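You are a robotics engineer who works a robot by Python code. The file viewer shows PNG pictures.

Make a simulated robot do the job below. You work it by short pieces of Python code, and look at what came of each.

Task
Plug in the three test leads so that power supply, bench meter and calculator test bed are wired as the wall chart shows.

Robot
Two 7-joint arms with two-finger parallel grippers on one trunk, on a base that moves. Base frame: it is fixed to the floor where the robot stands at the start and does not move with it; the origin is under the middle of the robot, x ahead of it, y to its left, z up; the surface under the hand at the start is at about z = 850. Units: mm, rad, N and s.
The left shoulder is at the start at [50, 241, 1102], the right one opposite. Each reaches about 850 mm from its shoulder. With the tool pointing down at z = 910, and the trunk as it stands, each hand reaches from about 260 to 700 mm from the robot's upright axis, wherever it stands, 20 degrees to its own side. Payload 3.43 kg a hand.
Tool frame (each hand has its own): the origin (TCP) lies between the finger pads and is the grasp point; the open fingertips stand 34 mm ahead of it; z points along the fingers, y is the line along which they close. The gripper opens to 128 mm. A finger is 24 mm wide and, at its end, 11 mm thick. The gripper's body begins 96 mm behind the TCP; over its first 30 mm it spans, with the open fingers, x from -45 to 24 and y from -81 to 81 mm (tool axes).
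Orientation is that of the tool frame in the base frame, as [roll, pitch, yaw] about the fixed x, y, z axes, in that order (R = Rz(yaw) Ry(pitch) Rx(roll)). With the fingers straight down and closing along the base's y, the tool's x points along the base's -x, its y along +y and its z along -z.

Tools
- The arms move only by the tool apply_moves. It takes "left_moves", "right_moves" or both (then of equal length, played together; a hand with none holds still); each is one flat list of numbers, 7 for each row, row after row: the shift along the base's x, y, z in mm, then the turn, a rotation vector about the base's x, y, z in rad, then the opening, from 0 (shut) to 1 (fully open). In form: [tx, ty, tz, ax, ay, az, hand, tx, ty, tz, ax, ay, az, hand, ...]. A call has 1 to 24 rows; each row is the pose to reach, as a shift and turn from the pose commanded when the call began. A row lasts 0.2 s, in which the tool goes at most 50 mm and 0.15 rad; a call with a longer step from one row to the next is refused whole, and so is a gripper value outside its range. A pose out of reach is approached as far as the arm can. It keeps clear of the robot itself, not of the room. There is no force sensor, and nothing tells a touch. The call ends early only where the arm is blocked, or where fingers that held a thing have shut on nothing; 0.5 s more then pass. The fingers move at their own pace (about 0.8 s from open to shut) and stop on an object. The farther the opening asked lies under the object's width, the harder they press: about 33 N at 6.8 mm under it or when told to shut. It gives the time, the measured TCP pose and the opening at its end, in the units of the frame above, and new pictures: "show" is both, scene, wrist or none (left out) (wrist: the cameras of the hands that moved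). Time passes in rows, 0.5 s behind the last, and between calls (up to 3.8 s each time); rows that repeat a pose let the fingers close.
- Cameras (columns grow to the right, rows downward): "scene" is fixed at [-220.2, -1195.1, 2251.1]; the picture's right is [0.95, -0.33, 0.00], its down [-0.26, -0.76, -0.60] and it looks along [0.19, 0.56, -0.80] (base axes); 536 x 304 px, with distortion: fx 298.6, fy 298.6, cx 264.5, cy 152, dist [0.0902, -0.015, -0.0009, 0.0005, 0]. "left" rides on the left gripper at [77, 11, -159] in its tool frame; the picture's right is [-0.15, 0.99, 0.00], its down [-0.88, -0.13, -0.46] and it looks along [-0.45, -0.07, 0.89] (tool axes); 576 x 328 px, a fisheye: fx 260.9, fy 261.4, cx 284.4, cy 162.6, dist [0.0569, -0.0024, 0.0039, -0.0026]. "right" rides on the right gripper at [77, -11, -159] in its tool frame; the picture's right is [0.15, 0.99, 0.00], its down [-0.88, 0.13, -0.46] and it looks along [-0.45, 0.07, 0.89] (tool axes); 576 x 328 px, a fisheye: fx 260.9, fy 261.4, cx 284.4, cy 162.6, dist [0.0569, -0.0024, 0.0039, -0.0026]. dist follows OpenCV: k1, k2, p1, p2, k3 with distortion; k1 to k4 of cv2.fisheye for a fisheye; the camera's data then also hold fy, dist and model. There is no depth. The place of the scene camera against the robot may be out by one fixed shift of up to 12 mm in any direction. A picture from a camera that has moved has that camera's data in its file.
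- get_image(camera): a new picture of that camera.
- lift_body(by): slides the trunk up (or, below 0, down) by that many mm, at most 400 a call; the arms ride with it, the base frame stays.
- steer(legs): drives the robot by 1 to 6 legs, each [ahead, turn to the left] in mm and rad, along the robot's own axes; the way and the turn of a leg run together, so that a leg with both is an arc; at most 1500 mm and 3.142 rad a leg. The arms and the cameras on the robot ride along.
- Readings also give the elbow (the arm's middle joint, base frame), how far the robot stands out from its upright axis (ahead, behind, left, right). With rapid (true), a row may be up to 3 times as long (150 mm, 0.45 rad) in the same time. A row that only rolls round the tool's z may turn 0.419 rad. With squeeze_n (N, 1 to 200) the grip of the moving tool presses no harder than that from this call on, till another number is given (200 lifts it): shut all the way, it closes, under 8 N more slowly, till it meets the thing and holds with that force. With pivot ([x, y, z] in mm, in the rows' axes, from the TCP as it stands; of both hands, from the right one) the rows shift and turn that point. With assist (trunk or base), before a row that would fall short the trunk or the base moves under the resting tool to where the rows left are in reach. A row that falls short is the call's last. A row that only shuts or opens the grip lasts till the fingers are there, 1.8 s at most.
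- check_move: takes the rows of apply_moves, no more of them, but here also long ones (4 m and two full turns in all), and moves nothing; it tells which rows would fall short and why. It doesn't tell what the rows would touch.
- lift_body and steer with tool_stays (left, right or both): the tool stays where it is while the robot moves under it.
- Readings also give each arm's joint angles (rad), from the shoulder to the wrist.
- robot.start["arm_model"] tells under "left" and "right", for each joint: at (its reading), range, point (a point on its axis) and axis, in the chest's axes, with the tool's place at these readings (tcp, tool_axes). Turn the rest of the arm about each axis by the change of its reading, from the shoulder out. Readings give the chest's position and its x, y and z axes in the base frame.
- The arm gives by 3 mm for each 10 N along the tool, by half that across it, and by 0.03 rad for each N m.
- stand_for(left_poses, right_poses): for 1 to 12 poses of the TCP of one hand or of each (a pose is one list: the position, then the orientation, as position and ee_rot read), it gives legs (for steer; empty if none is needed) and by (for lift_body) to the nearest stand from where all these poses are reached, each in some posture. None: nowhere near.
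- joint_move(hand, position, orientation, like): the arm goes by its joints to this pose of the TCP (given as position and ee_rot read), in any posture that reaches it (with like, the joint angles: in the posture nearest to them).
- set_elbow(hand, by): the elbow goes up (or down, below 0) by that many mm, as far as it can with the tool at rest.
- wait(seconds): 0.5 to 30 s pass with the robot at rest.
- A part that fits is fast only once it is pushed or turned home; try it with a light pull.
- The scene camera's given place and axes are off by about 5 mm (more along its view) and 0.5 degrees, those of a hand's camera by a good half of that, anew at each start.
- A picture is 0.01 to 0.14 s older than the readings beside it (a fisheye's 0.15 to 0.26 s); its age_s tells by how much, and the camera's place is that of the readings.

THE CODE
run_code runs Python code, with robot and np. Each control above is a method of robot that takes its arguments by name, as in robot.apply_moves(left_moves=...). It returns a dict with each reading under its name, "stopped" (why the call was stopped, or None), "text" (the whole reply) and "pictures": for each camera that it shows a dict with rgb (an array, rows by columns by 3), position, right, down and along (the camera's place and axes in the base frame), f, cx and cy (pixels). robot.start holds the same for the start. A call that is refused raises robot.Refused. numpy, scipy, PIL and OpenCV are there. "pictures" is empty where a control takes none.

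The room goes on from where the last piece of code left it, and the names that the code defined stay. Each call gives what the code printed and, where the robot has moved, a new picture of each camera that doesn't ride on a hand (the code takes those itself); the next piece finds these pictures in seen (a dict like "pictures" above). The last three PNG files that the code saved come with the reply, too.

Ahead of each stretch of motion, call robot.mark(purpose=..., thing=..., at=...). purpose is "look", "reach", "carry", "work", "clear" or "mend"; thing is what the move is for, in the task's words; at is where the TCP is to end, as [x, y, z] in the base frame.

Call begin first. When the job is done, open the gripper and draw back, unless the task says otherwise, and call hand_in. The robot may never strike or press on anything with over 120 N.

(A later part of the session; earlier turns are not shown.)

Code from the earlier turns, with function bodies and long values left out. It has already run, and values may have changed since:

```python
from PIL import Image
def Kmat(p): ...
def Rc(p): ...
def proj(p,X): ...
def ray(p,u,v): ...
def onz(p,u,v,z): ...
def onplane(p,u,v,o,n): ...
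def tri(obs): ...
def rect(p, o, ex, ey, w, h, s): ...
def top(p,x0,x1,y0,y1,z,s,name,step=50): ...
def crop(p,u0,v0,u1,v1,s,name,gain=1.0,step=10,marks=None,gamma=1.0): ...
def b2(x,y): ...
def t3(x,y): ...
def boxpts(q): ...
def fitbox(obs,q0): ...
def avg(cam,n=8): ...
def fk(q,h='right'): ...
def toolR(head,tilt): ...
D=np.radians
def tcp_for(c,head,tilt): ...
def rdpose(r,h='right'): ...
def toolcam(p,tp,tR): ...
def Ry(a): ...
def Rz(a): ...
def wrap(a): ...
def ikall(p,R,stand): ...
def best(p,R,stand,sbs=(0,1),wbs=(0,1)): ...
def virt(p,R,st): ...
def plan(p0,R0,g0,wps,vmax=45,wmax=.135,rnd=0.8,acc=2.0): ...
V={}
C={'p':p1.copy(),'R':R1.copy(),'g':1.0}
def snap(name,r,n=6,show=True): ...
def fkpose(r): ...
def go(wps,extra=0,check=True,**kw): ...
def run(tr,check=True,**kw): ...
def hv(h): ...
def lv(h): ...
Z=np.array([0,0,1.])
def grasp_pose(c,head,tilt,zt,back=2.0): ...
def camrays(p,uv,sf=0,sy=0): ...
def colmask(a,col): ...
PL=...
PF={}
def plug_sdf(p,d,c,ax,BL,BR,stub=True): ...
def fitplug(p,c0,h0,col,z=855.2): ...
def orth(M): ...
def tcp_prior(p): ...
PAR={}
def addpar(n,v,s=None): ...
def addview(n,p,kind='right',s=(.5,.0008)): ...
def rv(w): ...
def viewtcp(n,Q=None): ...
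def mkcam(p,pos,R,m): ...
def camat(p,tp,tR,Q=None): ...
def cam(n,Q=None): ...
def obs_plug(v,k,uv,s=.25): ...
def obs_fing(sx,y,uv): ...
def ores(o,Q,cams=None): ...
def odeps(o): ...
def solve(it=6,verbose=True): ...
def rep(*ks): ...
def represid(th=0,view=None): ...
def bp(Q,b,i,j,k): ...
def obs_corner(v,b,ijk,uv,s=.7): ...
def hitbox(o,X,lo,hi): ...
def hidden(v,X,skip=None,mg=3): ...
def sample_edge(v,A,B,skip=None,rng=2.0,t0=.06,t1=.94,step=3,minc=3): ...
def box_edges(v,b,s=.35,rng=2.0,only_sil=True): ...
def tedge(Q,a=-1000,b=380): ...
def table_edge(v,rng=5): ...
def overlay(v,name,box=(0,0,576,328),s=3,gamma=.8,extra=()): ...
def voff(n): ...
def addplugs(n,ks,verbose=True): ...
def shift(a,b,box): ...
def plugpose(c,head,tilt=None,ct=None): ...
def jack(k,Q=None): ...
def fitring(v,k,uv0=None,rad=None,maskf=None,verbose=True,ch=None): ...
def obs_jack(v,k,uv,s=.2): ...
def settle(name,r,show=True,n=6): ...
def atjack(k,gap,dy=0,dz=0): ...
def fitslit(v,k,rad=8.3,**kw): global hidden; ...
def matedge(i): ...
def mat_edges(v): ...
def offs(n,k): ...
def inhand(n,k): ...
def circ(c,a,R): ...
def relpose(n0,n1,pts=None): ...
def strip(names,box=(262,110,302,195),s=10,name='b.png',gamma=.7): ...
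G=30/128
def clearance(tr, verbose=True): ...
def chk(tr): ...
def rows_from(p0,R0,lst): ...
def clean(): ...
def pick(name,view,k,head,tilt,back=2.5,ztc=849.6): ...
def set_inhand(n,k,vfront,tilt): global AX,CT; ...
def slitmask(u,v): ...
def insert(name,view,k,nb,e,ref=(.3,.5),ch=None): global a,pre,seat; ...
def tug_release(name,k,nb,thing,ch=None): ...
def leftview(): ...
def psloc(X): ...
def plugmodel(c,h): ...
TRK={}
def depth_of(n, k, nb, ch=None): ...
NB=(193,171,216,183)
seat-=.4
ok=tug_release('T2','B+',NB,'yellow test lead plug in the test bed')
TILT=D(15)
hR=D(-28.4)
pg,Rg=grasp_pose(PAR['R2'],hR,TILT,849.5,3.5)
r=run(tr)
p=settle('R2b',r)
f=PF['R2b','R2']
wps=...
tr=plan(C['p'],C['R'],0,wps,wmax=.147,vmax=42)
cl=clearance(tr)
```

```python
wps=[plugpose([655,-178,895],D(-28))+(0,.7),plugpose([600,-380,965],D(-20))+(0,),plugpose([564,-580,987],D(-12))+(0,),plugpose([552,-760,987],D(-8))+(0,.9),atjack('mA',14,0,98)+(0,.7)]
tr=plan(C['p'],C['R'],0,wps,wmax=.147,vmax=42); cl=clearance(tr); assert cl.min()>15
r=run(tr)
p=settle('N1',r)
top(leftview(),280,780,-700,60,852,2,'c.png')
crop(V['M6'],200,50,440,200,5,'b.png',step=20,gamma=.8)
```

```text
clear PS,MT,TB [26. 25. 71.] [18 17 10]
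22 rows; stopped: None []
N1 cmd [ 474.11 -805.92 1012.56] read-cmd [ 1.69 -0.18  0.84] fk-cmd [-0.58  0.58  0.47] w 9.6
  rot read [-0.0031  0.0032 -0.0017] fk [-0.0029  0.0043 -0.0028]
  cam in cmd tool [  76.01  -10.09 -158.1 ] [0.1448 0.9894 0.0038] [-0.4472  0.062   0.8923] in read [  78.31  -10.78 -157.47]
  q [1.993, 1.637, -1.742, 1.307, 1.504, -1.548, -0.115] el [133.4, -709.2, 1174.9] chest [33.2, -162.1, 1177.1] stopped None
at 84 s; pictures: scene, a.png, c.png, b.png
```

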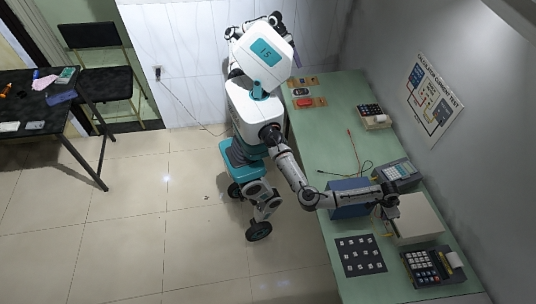

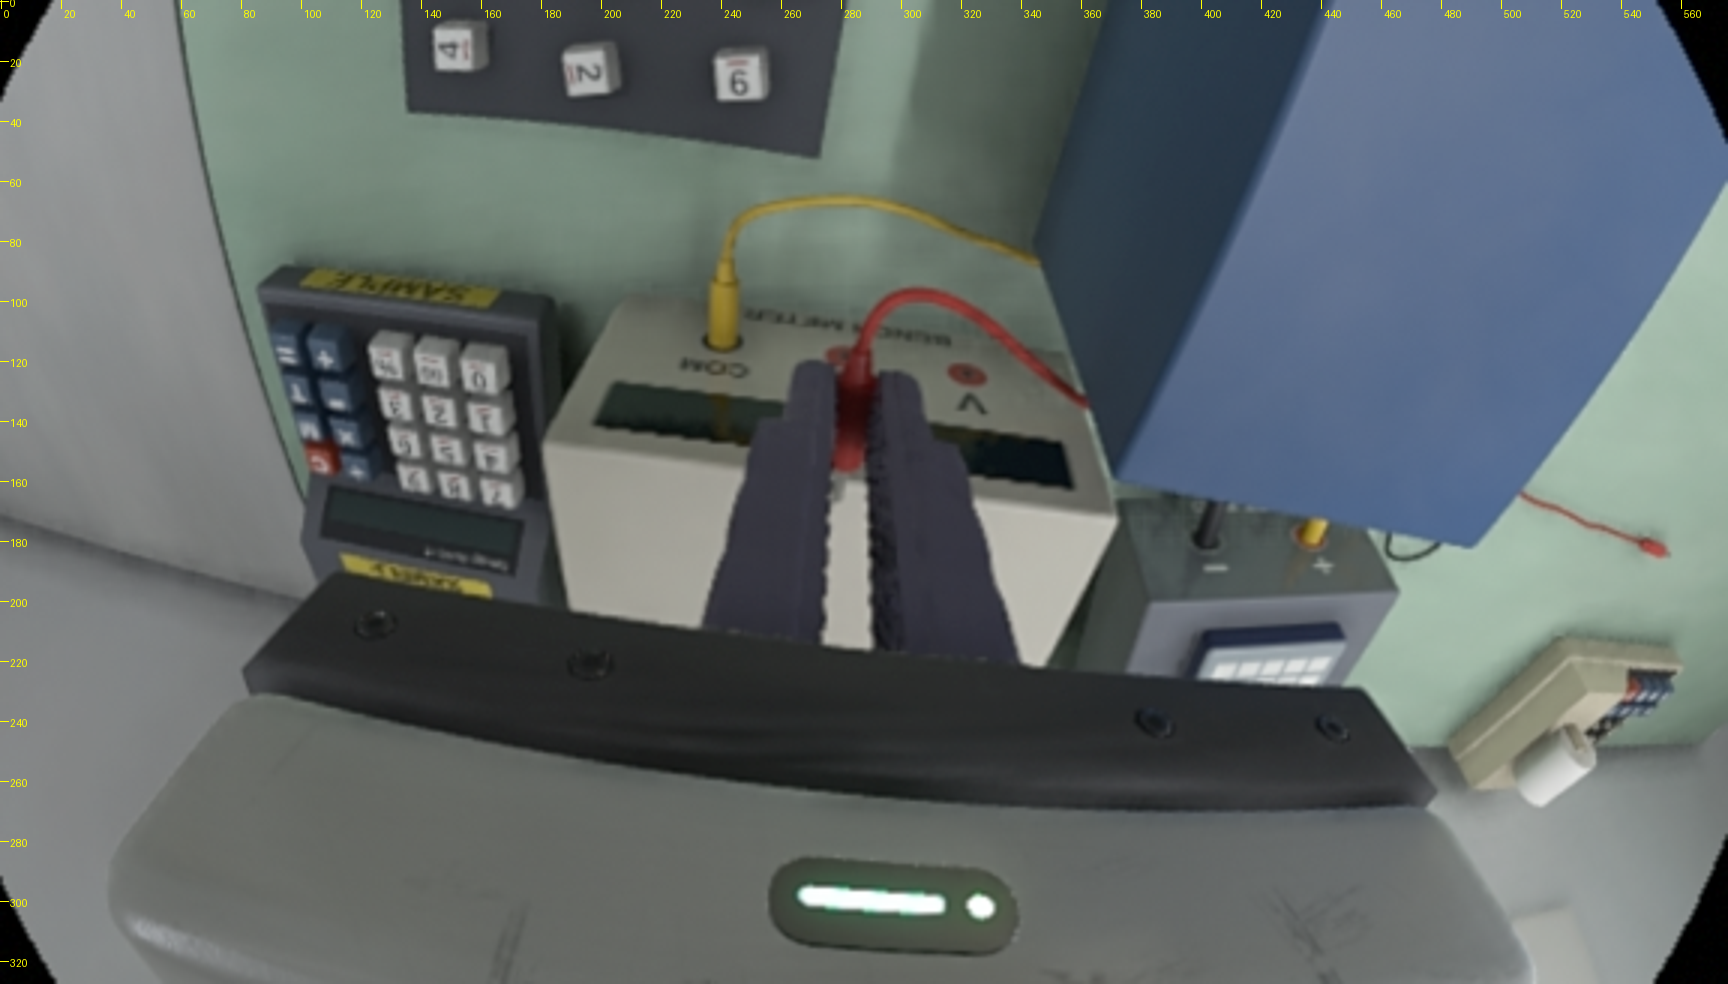

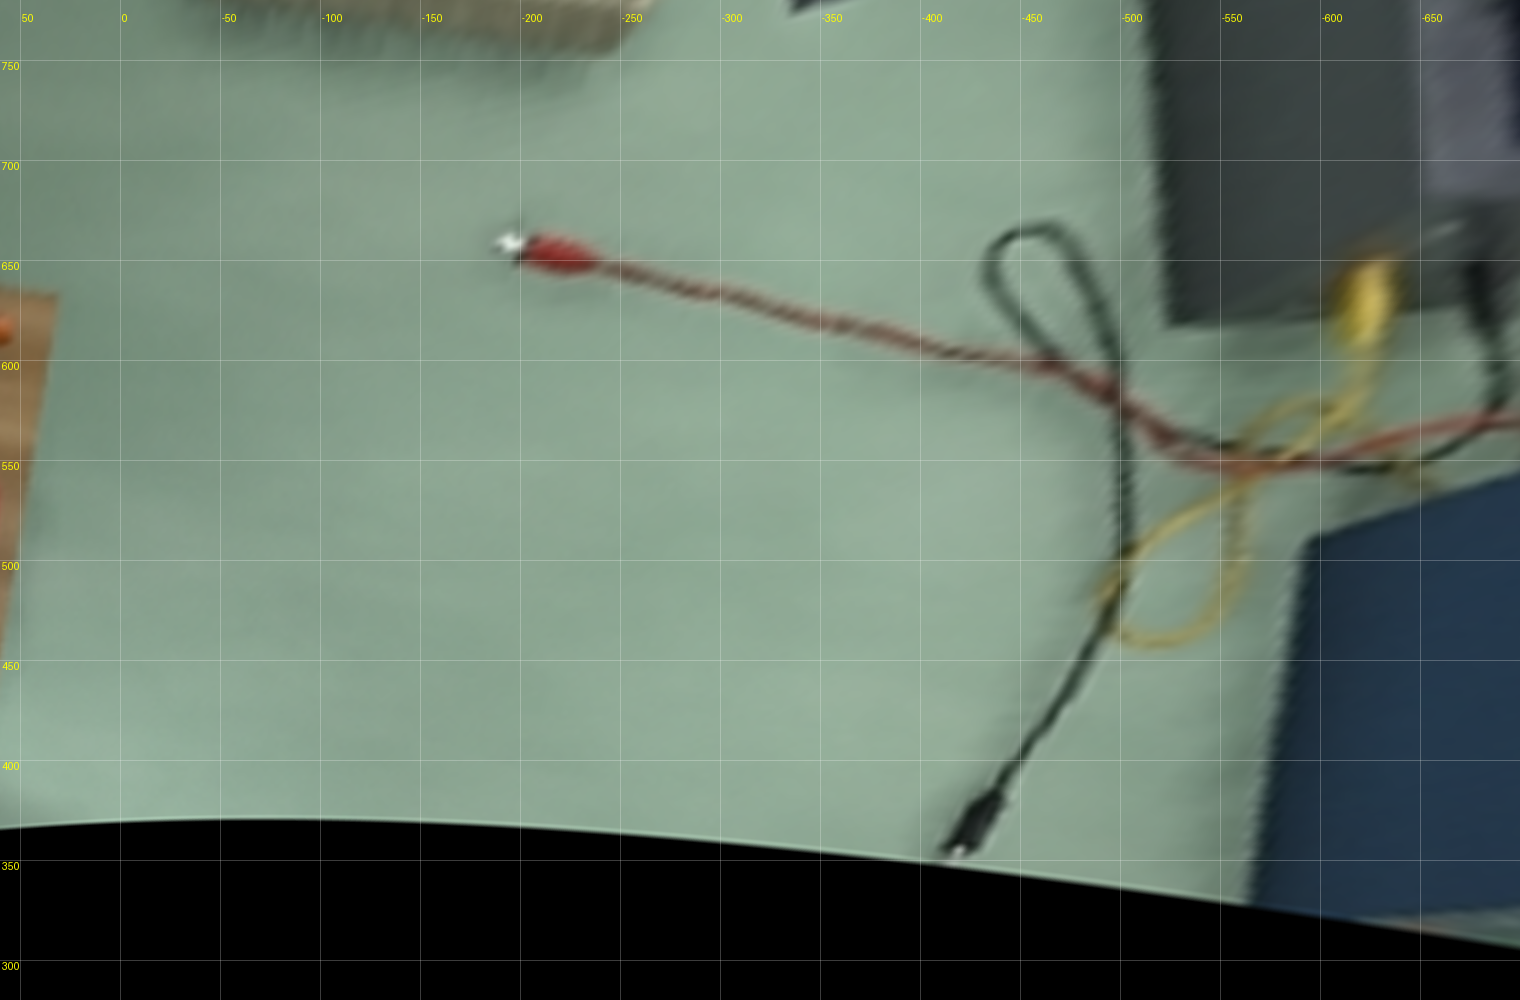

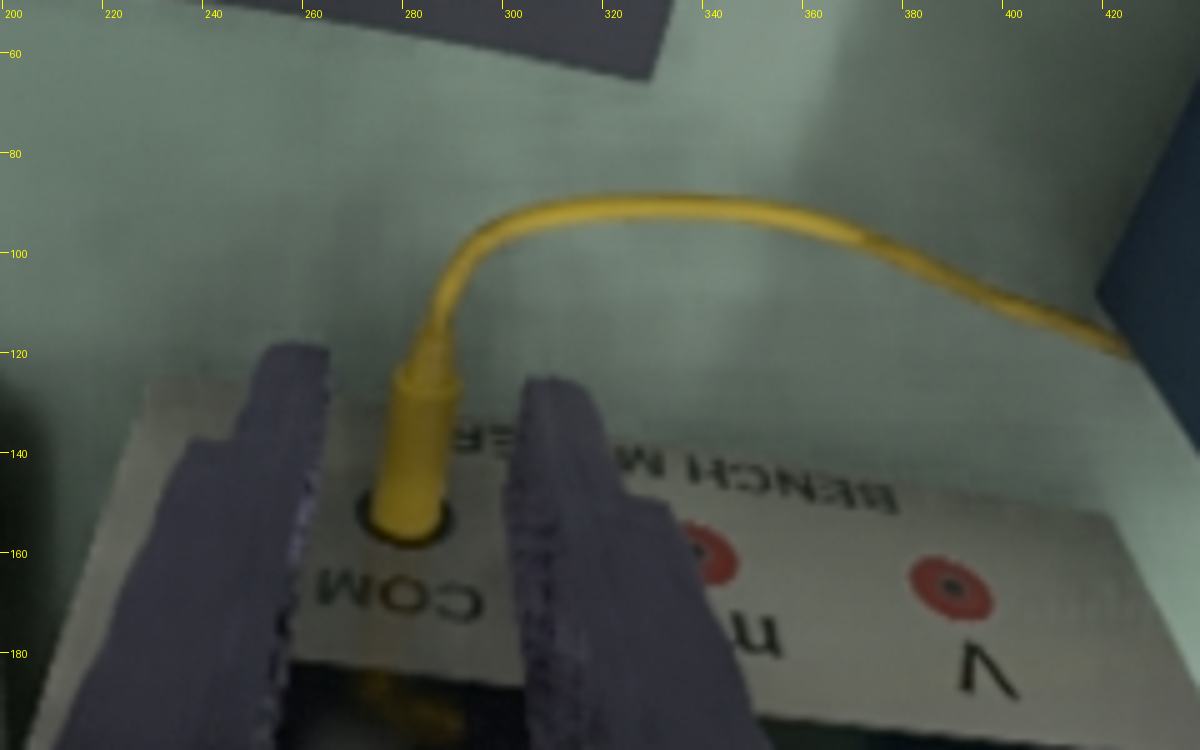

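```python
r=go([atjack('mA',9,0,10)+(0,),atjack('mA',6,-.2,-.5)+(0,.45)],vmax=32)
p=settle('N2',r)
crop(p,255,125,345,195,14,'b.png',step=5,gamma=.7)
addview('N2',p,s=(.6,.001))
def slitmask(u,v): return (u>277.3-(v-165)*.05)&(u<287.9)&~((u<282)&(v<168.5))&(v>159)
obs_jack('N2','mA',fitslit('N2','mA'),.15); solve(1); mat_edges('N2'); print([box_edges('N2',b) for b in ['PS','MT']]); clean(); solve(2)
rep('vN2'); represid(.2,'N2')
set_inhand('Y2d','Y2',156.8,D(15)); offs('M4','COM')
set_inhand('R2c','R2',156.5,TILT); e=offs('N2','mA')
```

```text
6 rows; stopped: None []
N2 cmd [ 482.02 -807.11  914.06] read-cmd [-0.92  0.61 -0.16] fk-cmd [-0.96  1.17 -0.26] w 9.6
  rot read [-0.0031  0.0032 -0.0017] fk [-0.0034  0.003  -0.0015]
  cam in cmd tool [  77.75   -9.48 -157.43] [0.1473 0.989  0.0019] [-0.4465  0.0647  0.8925] in read [  77.18  -10.63 -157.07]
  q [1.805, 1.632, -1.901, 1.295, 1.611, -1.216, -0.122] el [138.0, -706.5, 1170.9] chest [33.2, -162.1, 1177.1] stopped None
N2 mA uv [277.   171.21] X [ 527.61 -812.38  881.52] R 8.3 rms 0.2 n 160
[2, 2]
vN2 [0.027, -0.223, -0.287, 0.356, -0.01, -0.272] +- [0.28, 0.24, 0.29, 0.87, 0.95, 0.81]
in hand [-2.44 -0.33 35.49] -> [-4.37  0.   36.01] axis above finger corner 2.3
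M4 COM jack [ 521.34 -862.17  881.34] gap,dy,dz [-15.07   0.32   0.88] voff [-3.16  0.29  0.18]
in hand [-3.12 -0.43 35.26] -> [-3.82  0.   35.45] axis above finger corner 2.69
N2 mA jack [ 527.56 -812.6   881.34] gap,dy,dz [ 6.92 -0.08  1.21] voff [-0.71  0.55 -0.49]
at 86 s; pictures: scene, a.png, b.png
```

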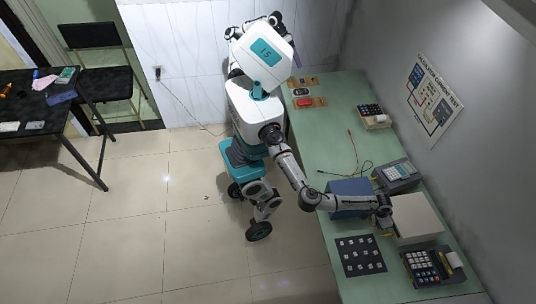

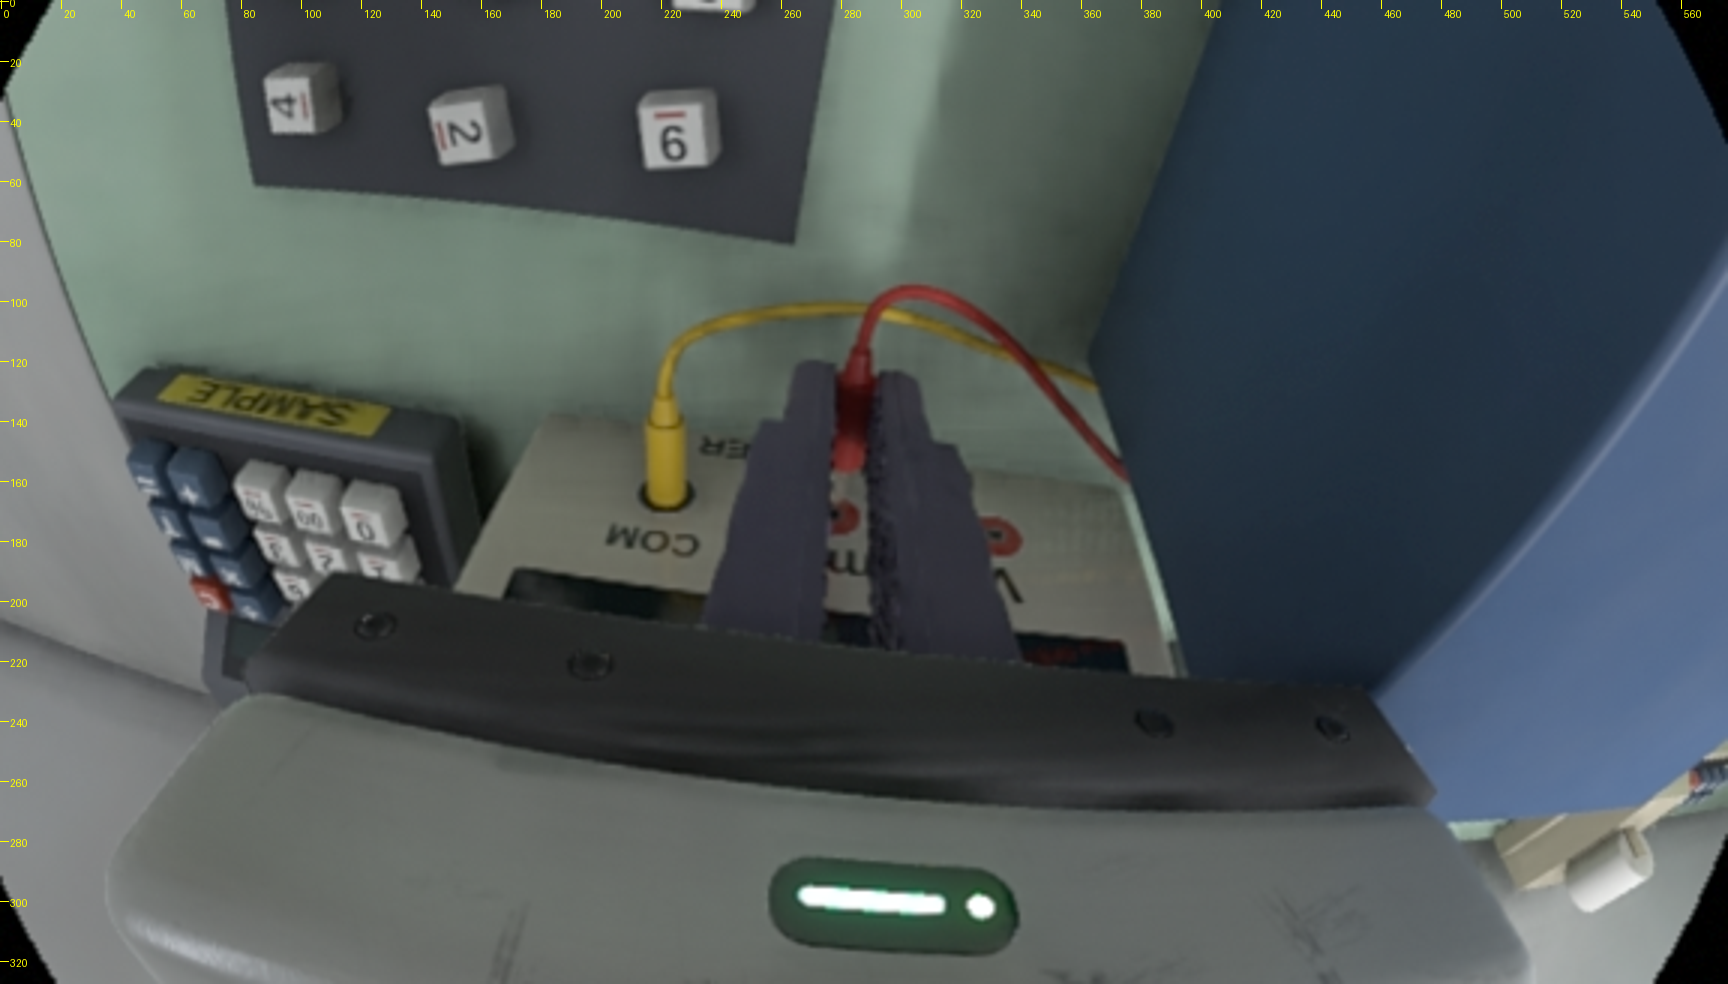

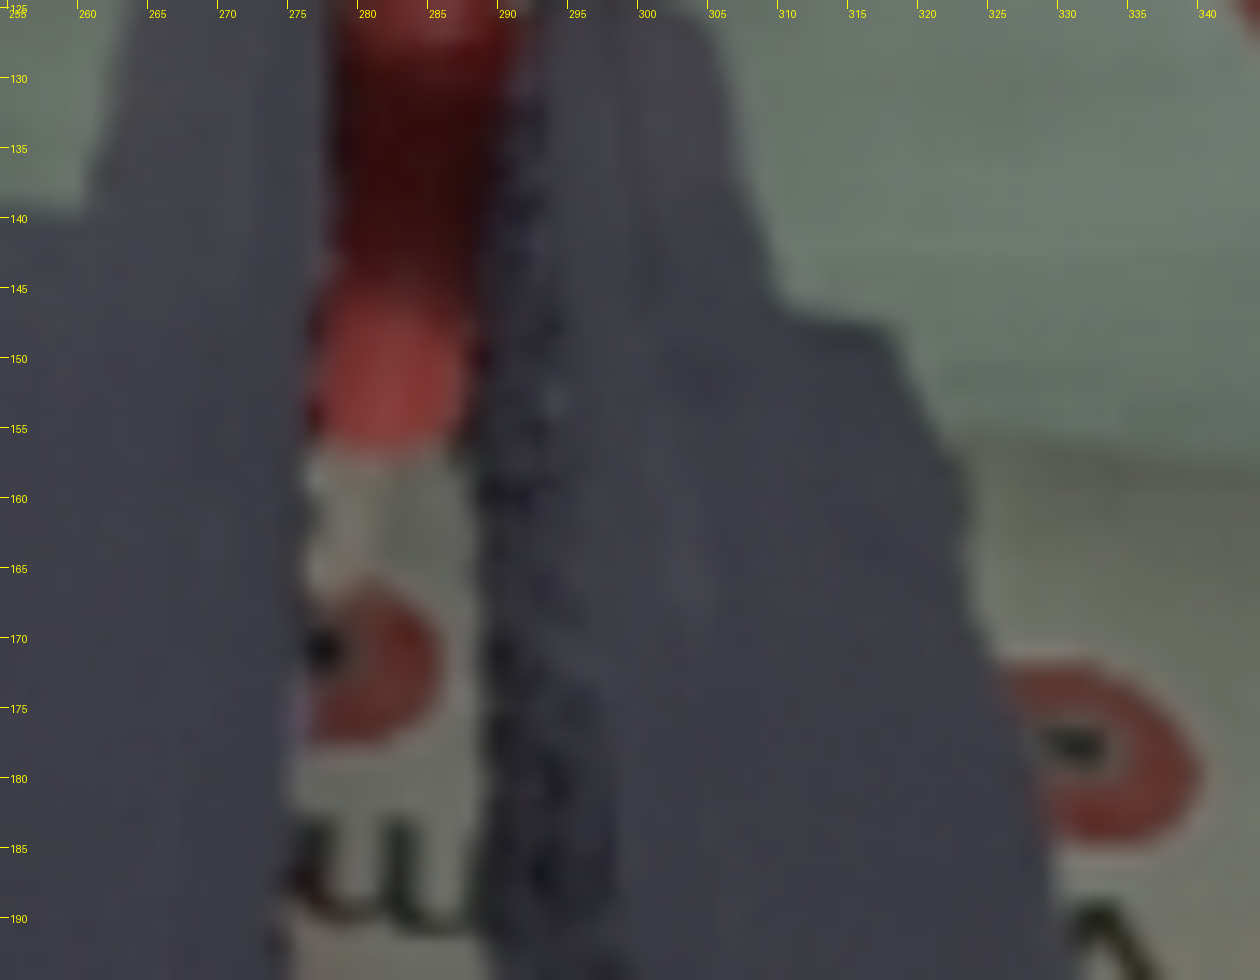

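```python
TRK.update(view='N2',gap=e[0]); NB=(199,172,235,187)
robot.mark(purpose='work',thing='red test lead plug into the bench meter mA jack',at=[float(x) for x in C['p']+hv(-.124)*22])
print(insert('N2','N2','mA',NB,e,ref=(.2,.7)))
```

```text
4 rows; stopped: None []
N2i cmd [ 493.82 -808.87  914.56] read-cmd [-1.22  1.07 -0.16] fk-cmd [-1.49  1.02  0.17] w 9.6
  rot read [-0.001   0.012   0.0016] fk [-0.0014  0.0101  0.0003]
  cam in cmd tool [  75.89  -10.91 -157.44] [0.1471 0.9892 0.0013] [-0.4404  0.0643  0.8955] in read [  76.42  -11.98 -156.34]
  q [1.794, 1.583, -1.904, 1.234, 1.637, -1.216, -0.14] el [149.9, -707.8, 1172.4] chest [33.0, -162.1, 1177.1] stopped None
depth 4.18 plug shift [ 0.02 -0.12]
5 rows; stopped: None []
N2h cmd [ 506.42 -810.45  914.56] read-cmd [-3.52  1.45 -0.66] fk-cmd [-4.84  1.08 -0.92] w 9.6
  rot read [-0.0005  0.016  -0.0014] fk [-0.0005  0.0156 -0.0018]
  cam in cmd tool [  78.99   -9.74 -158.89] [1.470e-01 9.891e-01 2.000e-04] [-0.4379  0.0648  0.8967] in read [  77.76  -11.24 -157.34]
  q [1.778, 1.538, -1.908, 1.176, 1.663, -1.21, -0.155] el [162.3, -702.3, 1174.6] chest [32.0, -161.5, 1176.6] stopped None
depth 14.68 plug shift [-0.09 -0.07]
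True
at 89 s; pictures: scene, b.png
```

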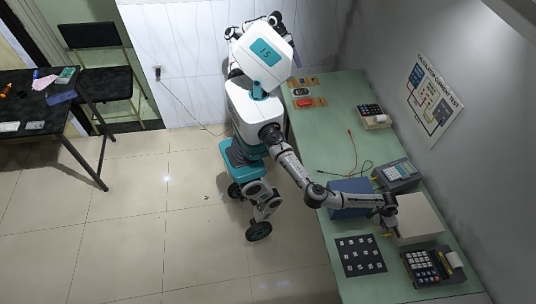

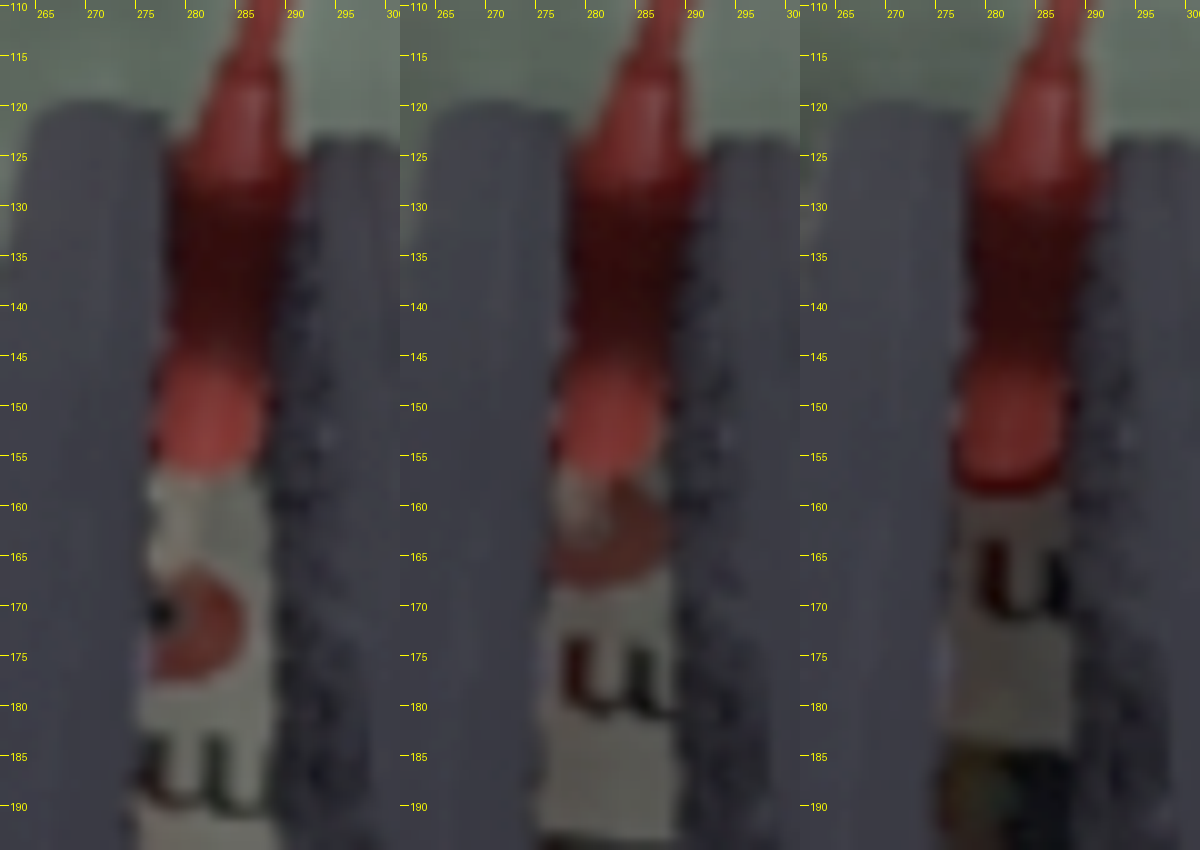

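```python
seat-=.3
ok=tug_release('N2','mA',NB,'red test lead plug in the bench meter'); assert ok
Image.open('b.png').save('c.png')
f=fitplug(leftview(),[653,-217],D(77),'r',852.6); print(f['c'],np.degrees(f['h']),f['rms'])
TILT=D(20); hR=f['h']; cR=f['c']
pg,Rg=grasp_pose(cR,hR,TILT,849.5,3.5)
robot.mark(purpose='reach',thing='red test lead, second plug',at=[float(x) for x in pg])
wps=[(C['p']-C['R'][:,2]*50,C['R'],G,.7),([488,-808,1035],toolR(D(-4),D(14)),G),([560,-740,1050],toolR(D(10),D(14)),G),([635,-340,1000],toolR(D(62),D(19)),G),(pg+Z*30-hv(hR)*3,Rg,G)]
tr=plan(C['p'],C['R'],G,wps,wmax=.147); cl=clearance(tr); print(len(tr),chk(tr+[(pg,Rg,G)])); assert cl[:,0].min()>20 and cl[:,1].min()>5
r=run(tr); p=settle('R1b',r)
addview('R1b',p); addpar('R1n',cR[:2]); PL['R1n']=(cR[:2],hR,'r'); addplugs('R1b',['R1n']); f=PF['R1b','R1n']
overlay('R1b','b.png',(250,85,320,165),12,.7,plugmodel(f['c'],f['h']))
```

```text
2 rows; stopped: None []
N2t cmd [ 502.75 -809.99  914.56] read-cmd [-0.05  1.09 -0.86] fk-cmd [ 0.21  0.71 -1.04] w 9.6
  rot read [-0.0036  0.0073 -0.002 ] fk [-0.0025  0.0081 -0.0027]
  cam in cmd tool [  75.87  -10.29 -157.54] [0.1454 0.9893 0.0029] [-0.4442  0.0627  0.8937] in read [  76.53  -12.18 -157.75]
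  q [1.778, 1.55, -1.904, 1.194, 1.655, -1.203, -0.147] el [163.4, -707.7, 1177.2] chest [34.5, -162.2, 1176.9] stopped None
depth 14.68 -> 14.59 panel shift [-0.09  0.13]
1 rows; stopped: None []
N2o cmd [ 503.44 -810.08  914.56] read-cmd [ 0.56 -0.62 -0.66] fk-cmd [0.99 1.08 0.41] w 29.5
  rot read [0.0008 0.0017 0.0004] fk [0.0019 0.0033 0.0002]
  cam in cmd tool [  75.98  -11.24 -158.19] [ 0.1459  0.9893 -0.0019] [-0.4493  0.0679  0.8907] in read [  76.7   -10.58 -158.86]
  q [1.778, 1.548, -1.901, 1.189, 1.662, -1.203, -0.154] el [163.3, -705.6, 1176.3] chest [34.5, -162.3, 1177.0] stopped None
[ 655.0163014  -220.54371352  852.6       ] 79.43157635386986 0.25635966464672755
clear PS,MT,TB [10.  7. 62.] [ 0  0 11]
20 every row is in reach
Traceback (most recent call last):
  File "code47", line 10, in <module>
    tr=plan(C['p'],C['R'],G,wps,wmax=.147); cl=clearance(tr); print(len(tr),chk(tr+[(pg,Rg,G)])); assert cl[:,0].min()>20 and cl[:,1].min()>5
                                                                                                         ^^^^^^^^^^^^^^^^^^^^^^^^^^^^^^^^^^^^
AssertionError
at 91 s; pictures: scene, b.png, c.png
```

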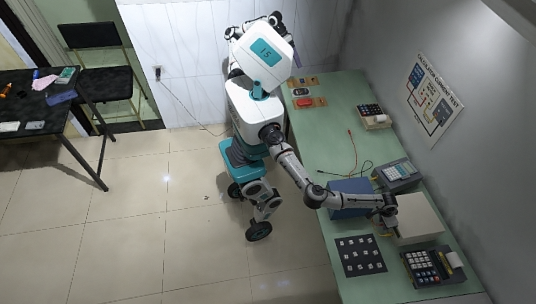

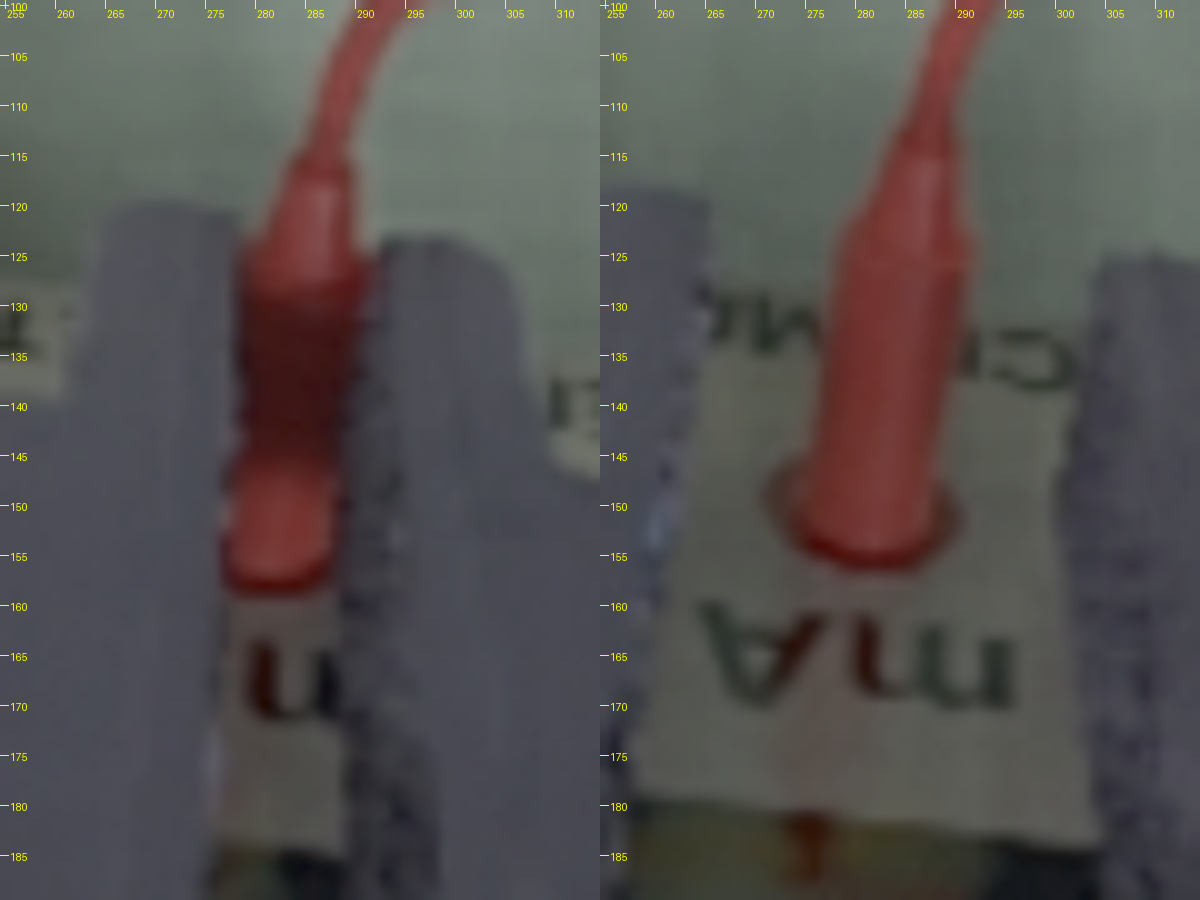

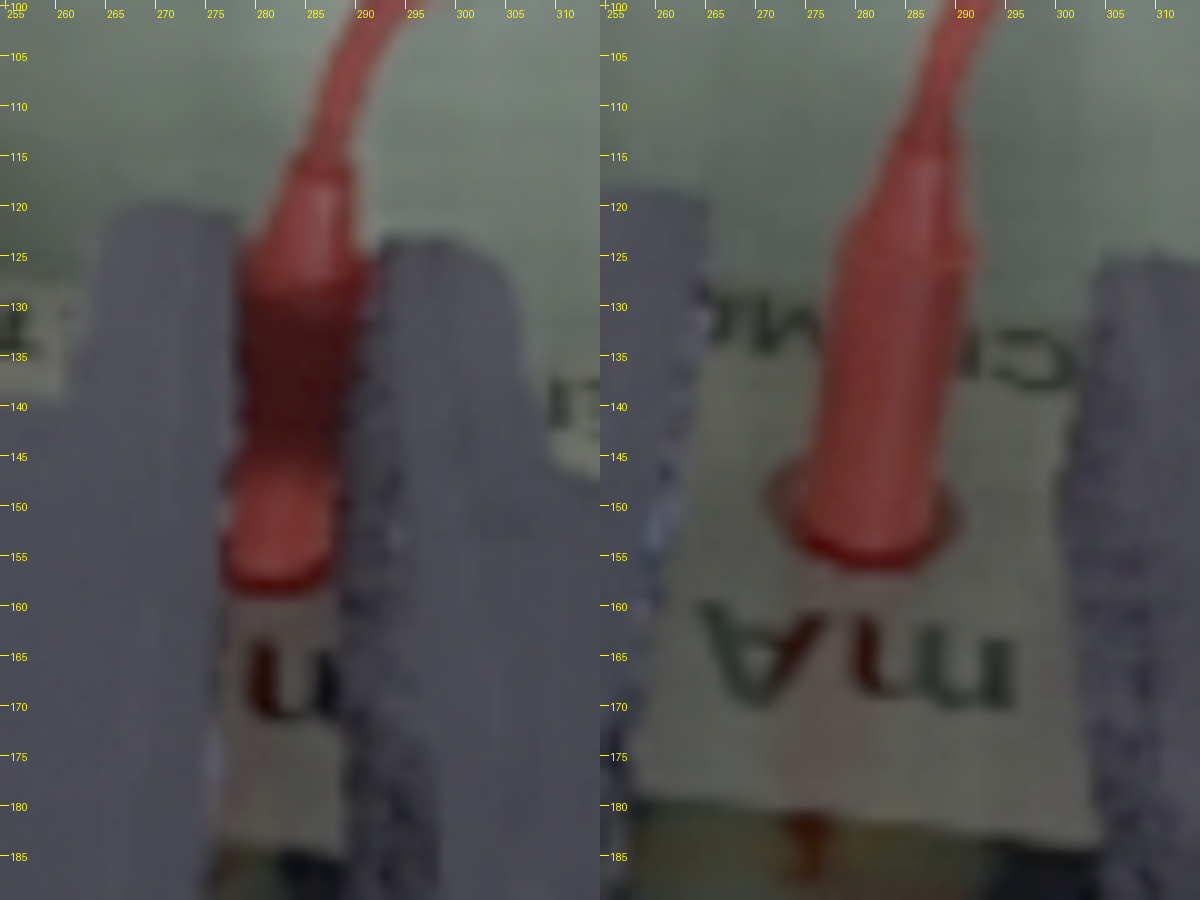

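```python
print(np.round(cl[:,:2]).T); assert cl[2:,0].min()>20
r=run(tr); p=settle('R1b',r)
addview('R1b',p); addpar('R1n',cR[:2]); PL['R1n']=(cR[:2],hR,'r'); addplugs('R1b',['R1n']); f=PF['R1b','R1n']
overlay('R1b','b.png',(250,85,320,165),12,.7,plugmodel(f['c'],f['h']))
```

```text
[[ 10.  33.  35.  30.  29.  43.  55.  57.  54.  65.  94. 121. 128. 136.
  154. 177. 196. 217. 235. 241.]
 [  7.  12.  17.  29.  45.  50.  51.  49.  72. 110. 148. 189. 207. 227.
  251. 275. 296. 319. 336. 343.]]
20 rows; stopped: None []
R1b cmd [ 651.69 -238.36  915.55] read-cmd [-0.99  1.06 -0.15] fk-cmd [-0.04  1.39 -0.31] w 29.5
  rot read [-0.0047  0.0024 -0.0022] fk [-0.0043  0.0035 -0.0011]
  cam in cmd tool [  76.01  -11.32 -156.59] [ 0.1427  0.9898 -0.002 ] [-0.4479  0.0665  0.8917] in read [  77.53  -12.59 -156.64]
  q [1.562, 0.485, -1.695, 1.117, 1.848, -1.187, -0.719] el [398.8, -497.9, 1169.6] chest [34.5, -162.2, 1177.1] stopped None
R1b R1n [ 656.04 -220.64  852.75] 77.5 [282.15 119.22] 0.17
at 96 s; pictures: scene, a.png, b.png
```

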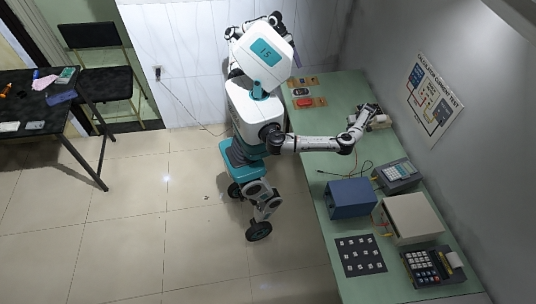

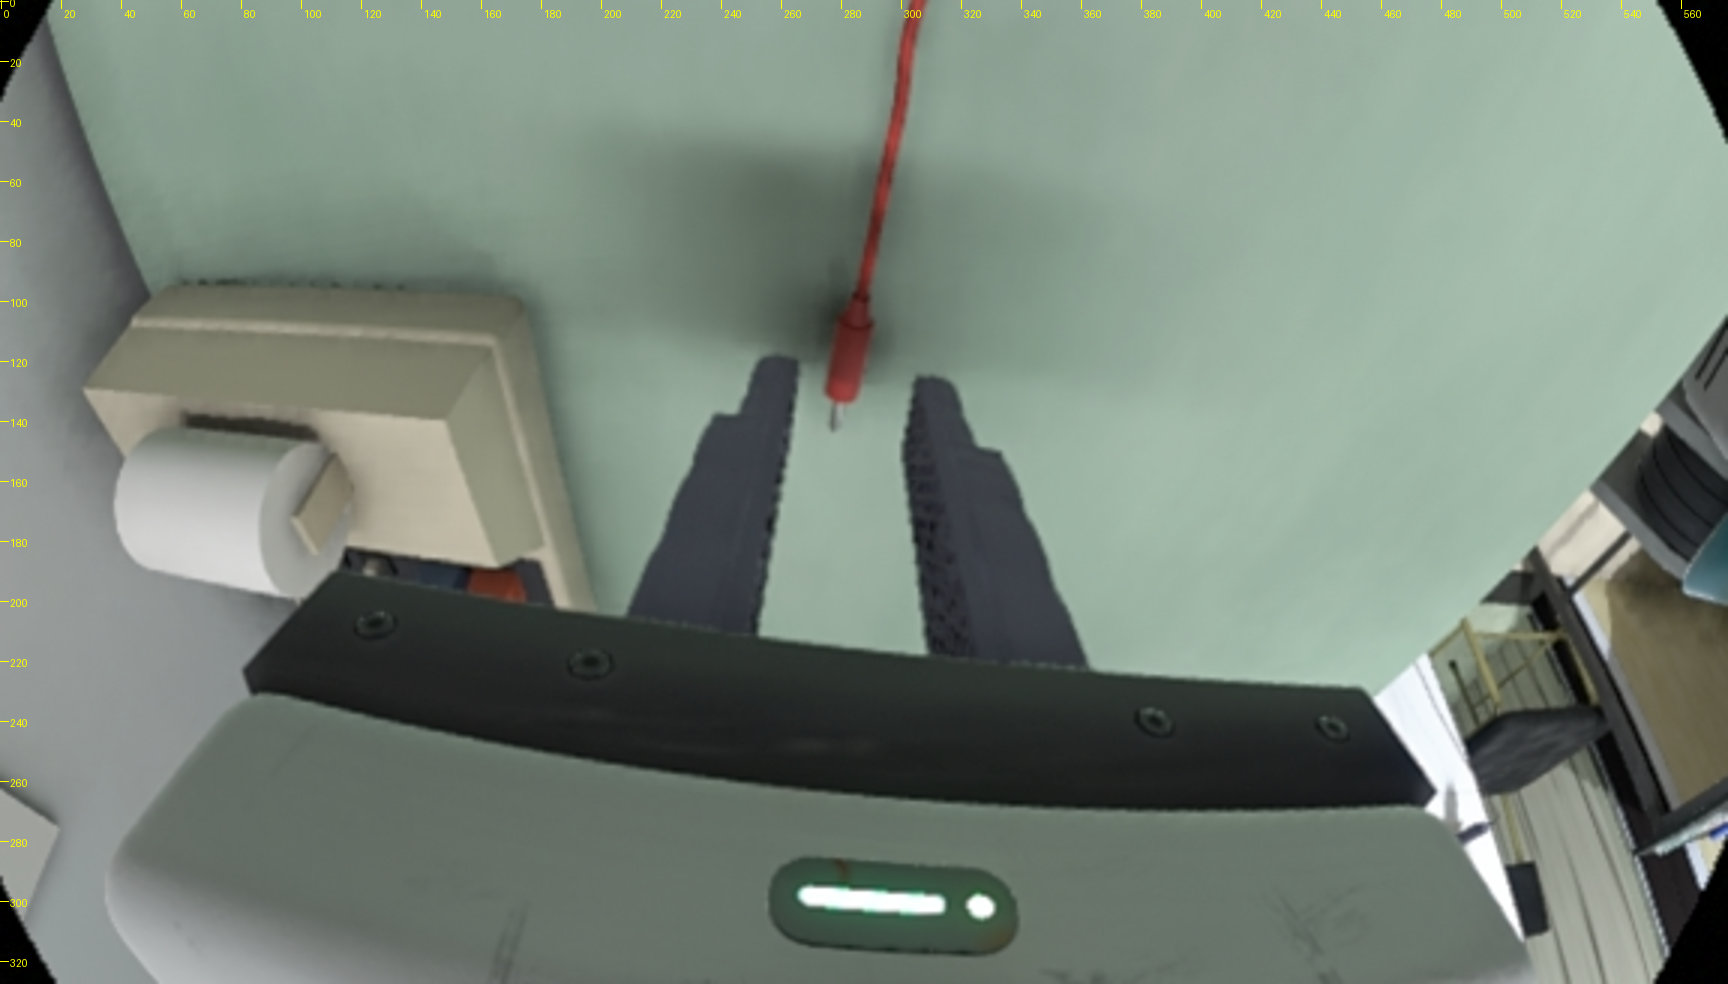

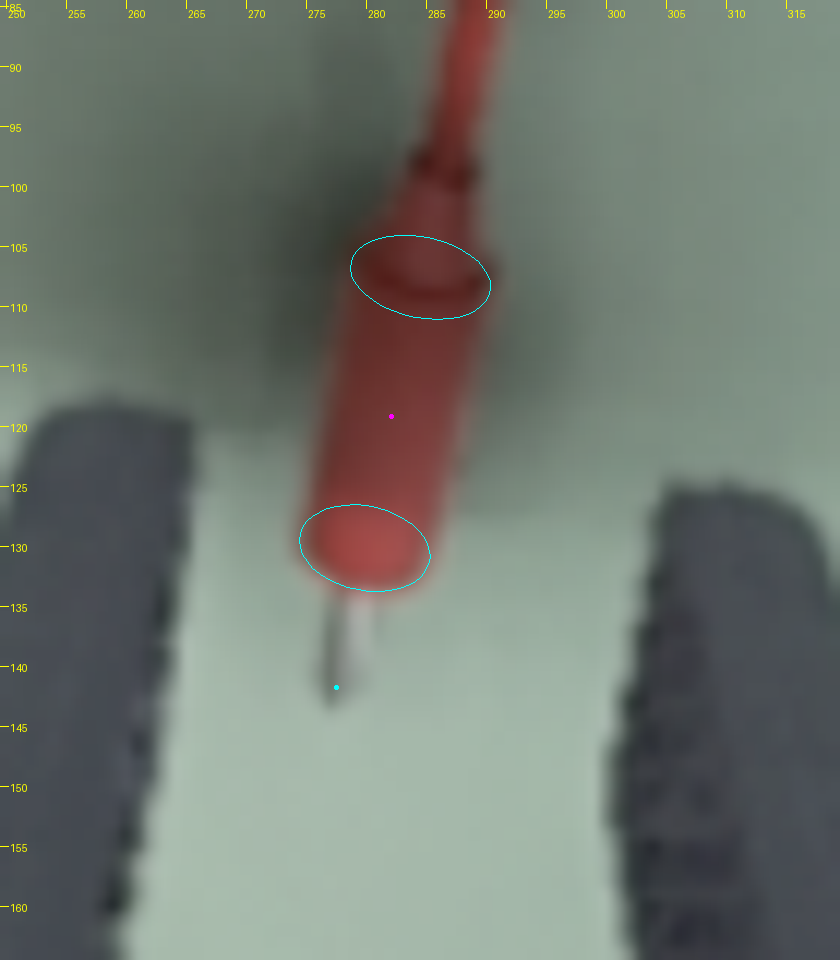

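```python
PAR['R1n']=f['c'][:2].copy()
pick('R1','R1b','R1n',D(77.8),TILT,3.0,849.4)
addview('R1c',V['R1c']); addplugs('R1c',['R1n']); solve(1); print(voff('R1c'),inhand('R1c','R1n'))
```

```text
grasp [ 653.2  -235.65  885.45]
4 rows; stopped: None []
R1c cmd [ 653.2  -235.65  885.45] read-cmd [ 0.5  -0.65  0.25] fk-cmd [0.83 1.27 0.27] w 29.5
  rot read [-0.0014 -0.0012  0.0012] fk [-0.0001  0.0009  0.0026]
  cam in cmd tool [  76.96  -13.43 -158.31] [ 0.1464  0.9892 -0.0048] [-0.4497  0.0708  0.8904] in read [  76.74  -12.84 -157.81]
  q [1.525, 0.468, -1.731, 1.094, 1.848, -1.119, -0.714] el [400.6, -491.3, 1158.4] chest [34.3, -162.2, 1176.4] stopped None
1 rows; stopped: None []
R1d cmd [ 653.2  -235.65  885.45] read-cmd [0.   0.15 0.75] fk-cmd [0.54 1.   0.19] w 9.9
  rot read [-0.0014 -0.0012  0.0012] fk [-0.0006  0.0012  0.0019]
  cam in cmd tool [  77.13  -13.38 -158.48] [ 0.1464  0.9892 -0.0043] [-0.4492  0.0704  0.8907] in read [  77.71  -13.44 -157.74]
  q [1.525, 0.469, -1.731, 1.096, 1.847, -1.119, -0.712] el [401.6, -493.7, 1160.5] chest [34.3, -162.3, 1176.4] stopped None
R1c R1n [ 656.19 -221.56  852.75] 77.6 [283.44 138.26] 0.23
[0.70663988 0.16788432 0.60690434] [-2.41214751  0.80211446 36.31580328]
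at 99 s; pictures: scene, b.png
```

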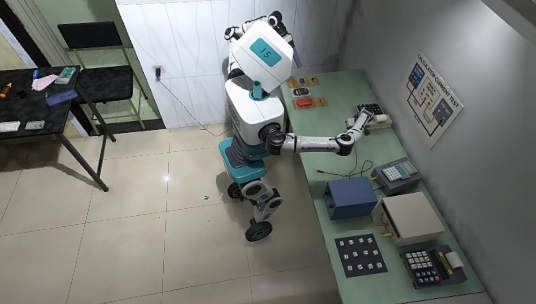

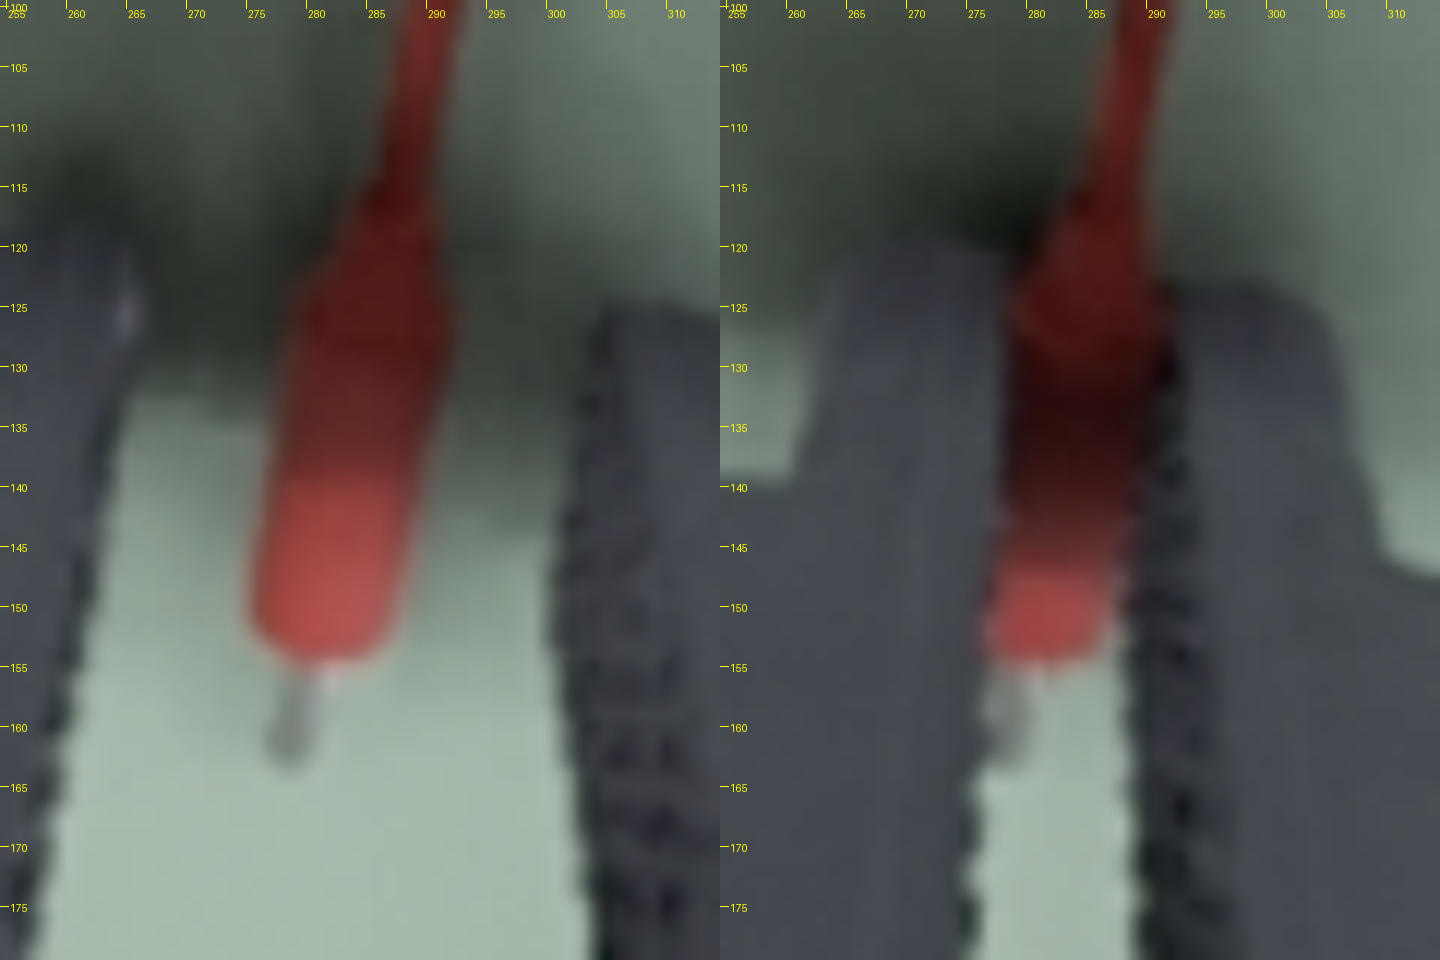

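```python
set_inhand('R1c','R1n',154.7,TILT)
robot.mark(purpose='carry',thing='red test lead, second plug, to the power supply plus jack',at=[float(x) for x in atjack('P+',6)[0]])
wps=[plugpose([650,-235,895],D(72))+(0,.8),plugpose([565,-400,955],D(40))+(0,),plugpose([445,-497,945],D(8))+(0,)]
tr=plan(C['p'],C['R'],0,wps,wmax=.147,vmax=42); cl=clearance(tr+[(tr[-1][0]-hv(.0935)*s,tr[-1][1],0) for s in range(20,181,20)]); assert cl.min()>15
r=run(tr); assert r['stopped'] is None
r0=r; top(leftview(),280,780,-700,60,852,2,'c.png')
r=robot.steer(legs=[[-170,0]]); print(r['text'])
r=robot.wait(seconds=.5)
def chest(r): return np.array(r['chest position']),np.arctan2(r['chest axes'][0][1],r['chest axes'][0][0])
(c0,h0),(c1,h1)=chest(r0),chest(r); c0=np.array([33.5,-162.7,c1[2]])
C['p']=c1+Rz(h1-h0)@(C['p']-c0); C['R']=Rz(h1-h0)@C['R']; print(c1,h0,h1)
p=snap('P0',r)
crop(avg('left',3),60,0,360,170,5,'b.png',step=20,gamma=.8)
```

```text
in hand [-2.41  0.8  36.32] -> [-3.21  0.   36.61] axis above finger corner 2.75
clear PS,MT,TB [ 35. 206. 126.] [17 11  7]
12 rows; stopped: None []
clock: 103.2
left_position: [218.1, 105.6, 1194.8]
left_ee_rot: [-2.675, 0.273, -2.916]
left_width: 127.8
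left_joint angles: [2.189, 1.293, -1.473, 2.026, 2.114, -1.559, 0.958]
left_elbow: [-51.5, 367.0, 1237.2]
right_position: [259.9, -516.6, 978.1]
right_ee_rot: [-3.137, 0.35, -3.0]
right_width: 9.9
right_joint angles: [1.88, 1.67, -1.775, 2.36, 1.41, -1.388, 0.656]
right_elbow: [-45.5, -724.0, 1169.6]
trunk travel left (down, up): [-349.0, 52.0]
robot x, y, heading: [-137.4, -181.5, 0.095]
stands out: [401.0, 280.0, 597.0, 615.0]
chest position: [-136.0, -179.0, 1178.3]
chest axes: [[0.9956, 0.0936, 0.0004], [-0.0936, 0.9956, 0.0], [-0.0004, -0.0001, 1.0]]
[-136.2 -179.  1178.3] 0.09383769874480746 0.09373813771766662
P0 cmd [ 259.88 -515.5   978.3 ] read-cmd [-0.28 -1.   -0.3 ] fk-cmd [ 0.46 -0.18  0.19] w 9.9
  rot read [-0.0041 -0.0015  0.0005] fk [-0.004  -0.0016  0.0036]
  cam in cmd tool [  77.55  -11.29 -157.31] [0.1487 0.9889 0.0018] [-0.4514  0.0663  0.8898] in read [  76.93  -10.8  -157.48]
  q [1.88, 1.67, -1.775, 2.361, 1.408, -1.388, 0.656] el [-48.2, -723.8, 1169.2] chest [-136.2, -179.0, 1178.3] stopped None
at 104 s; pictures: scene, c.png, a.png, b.png
```

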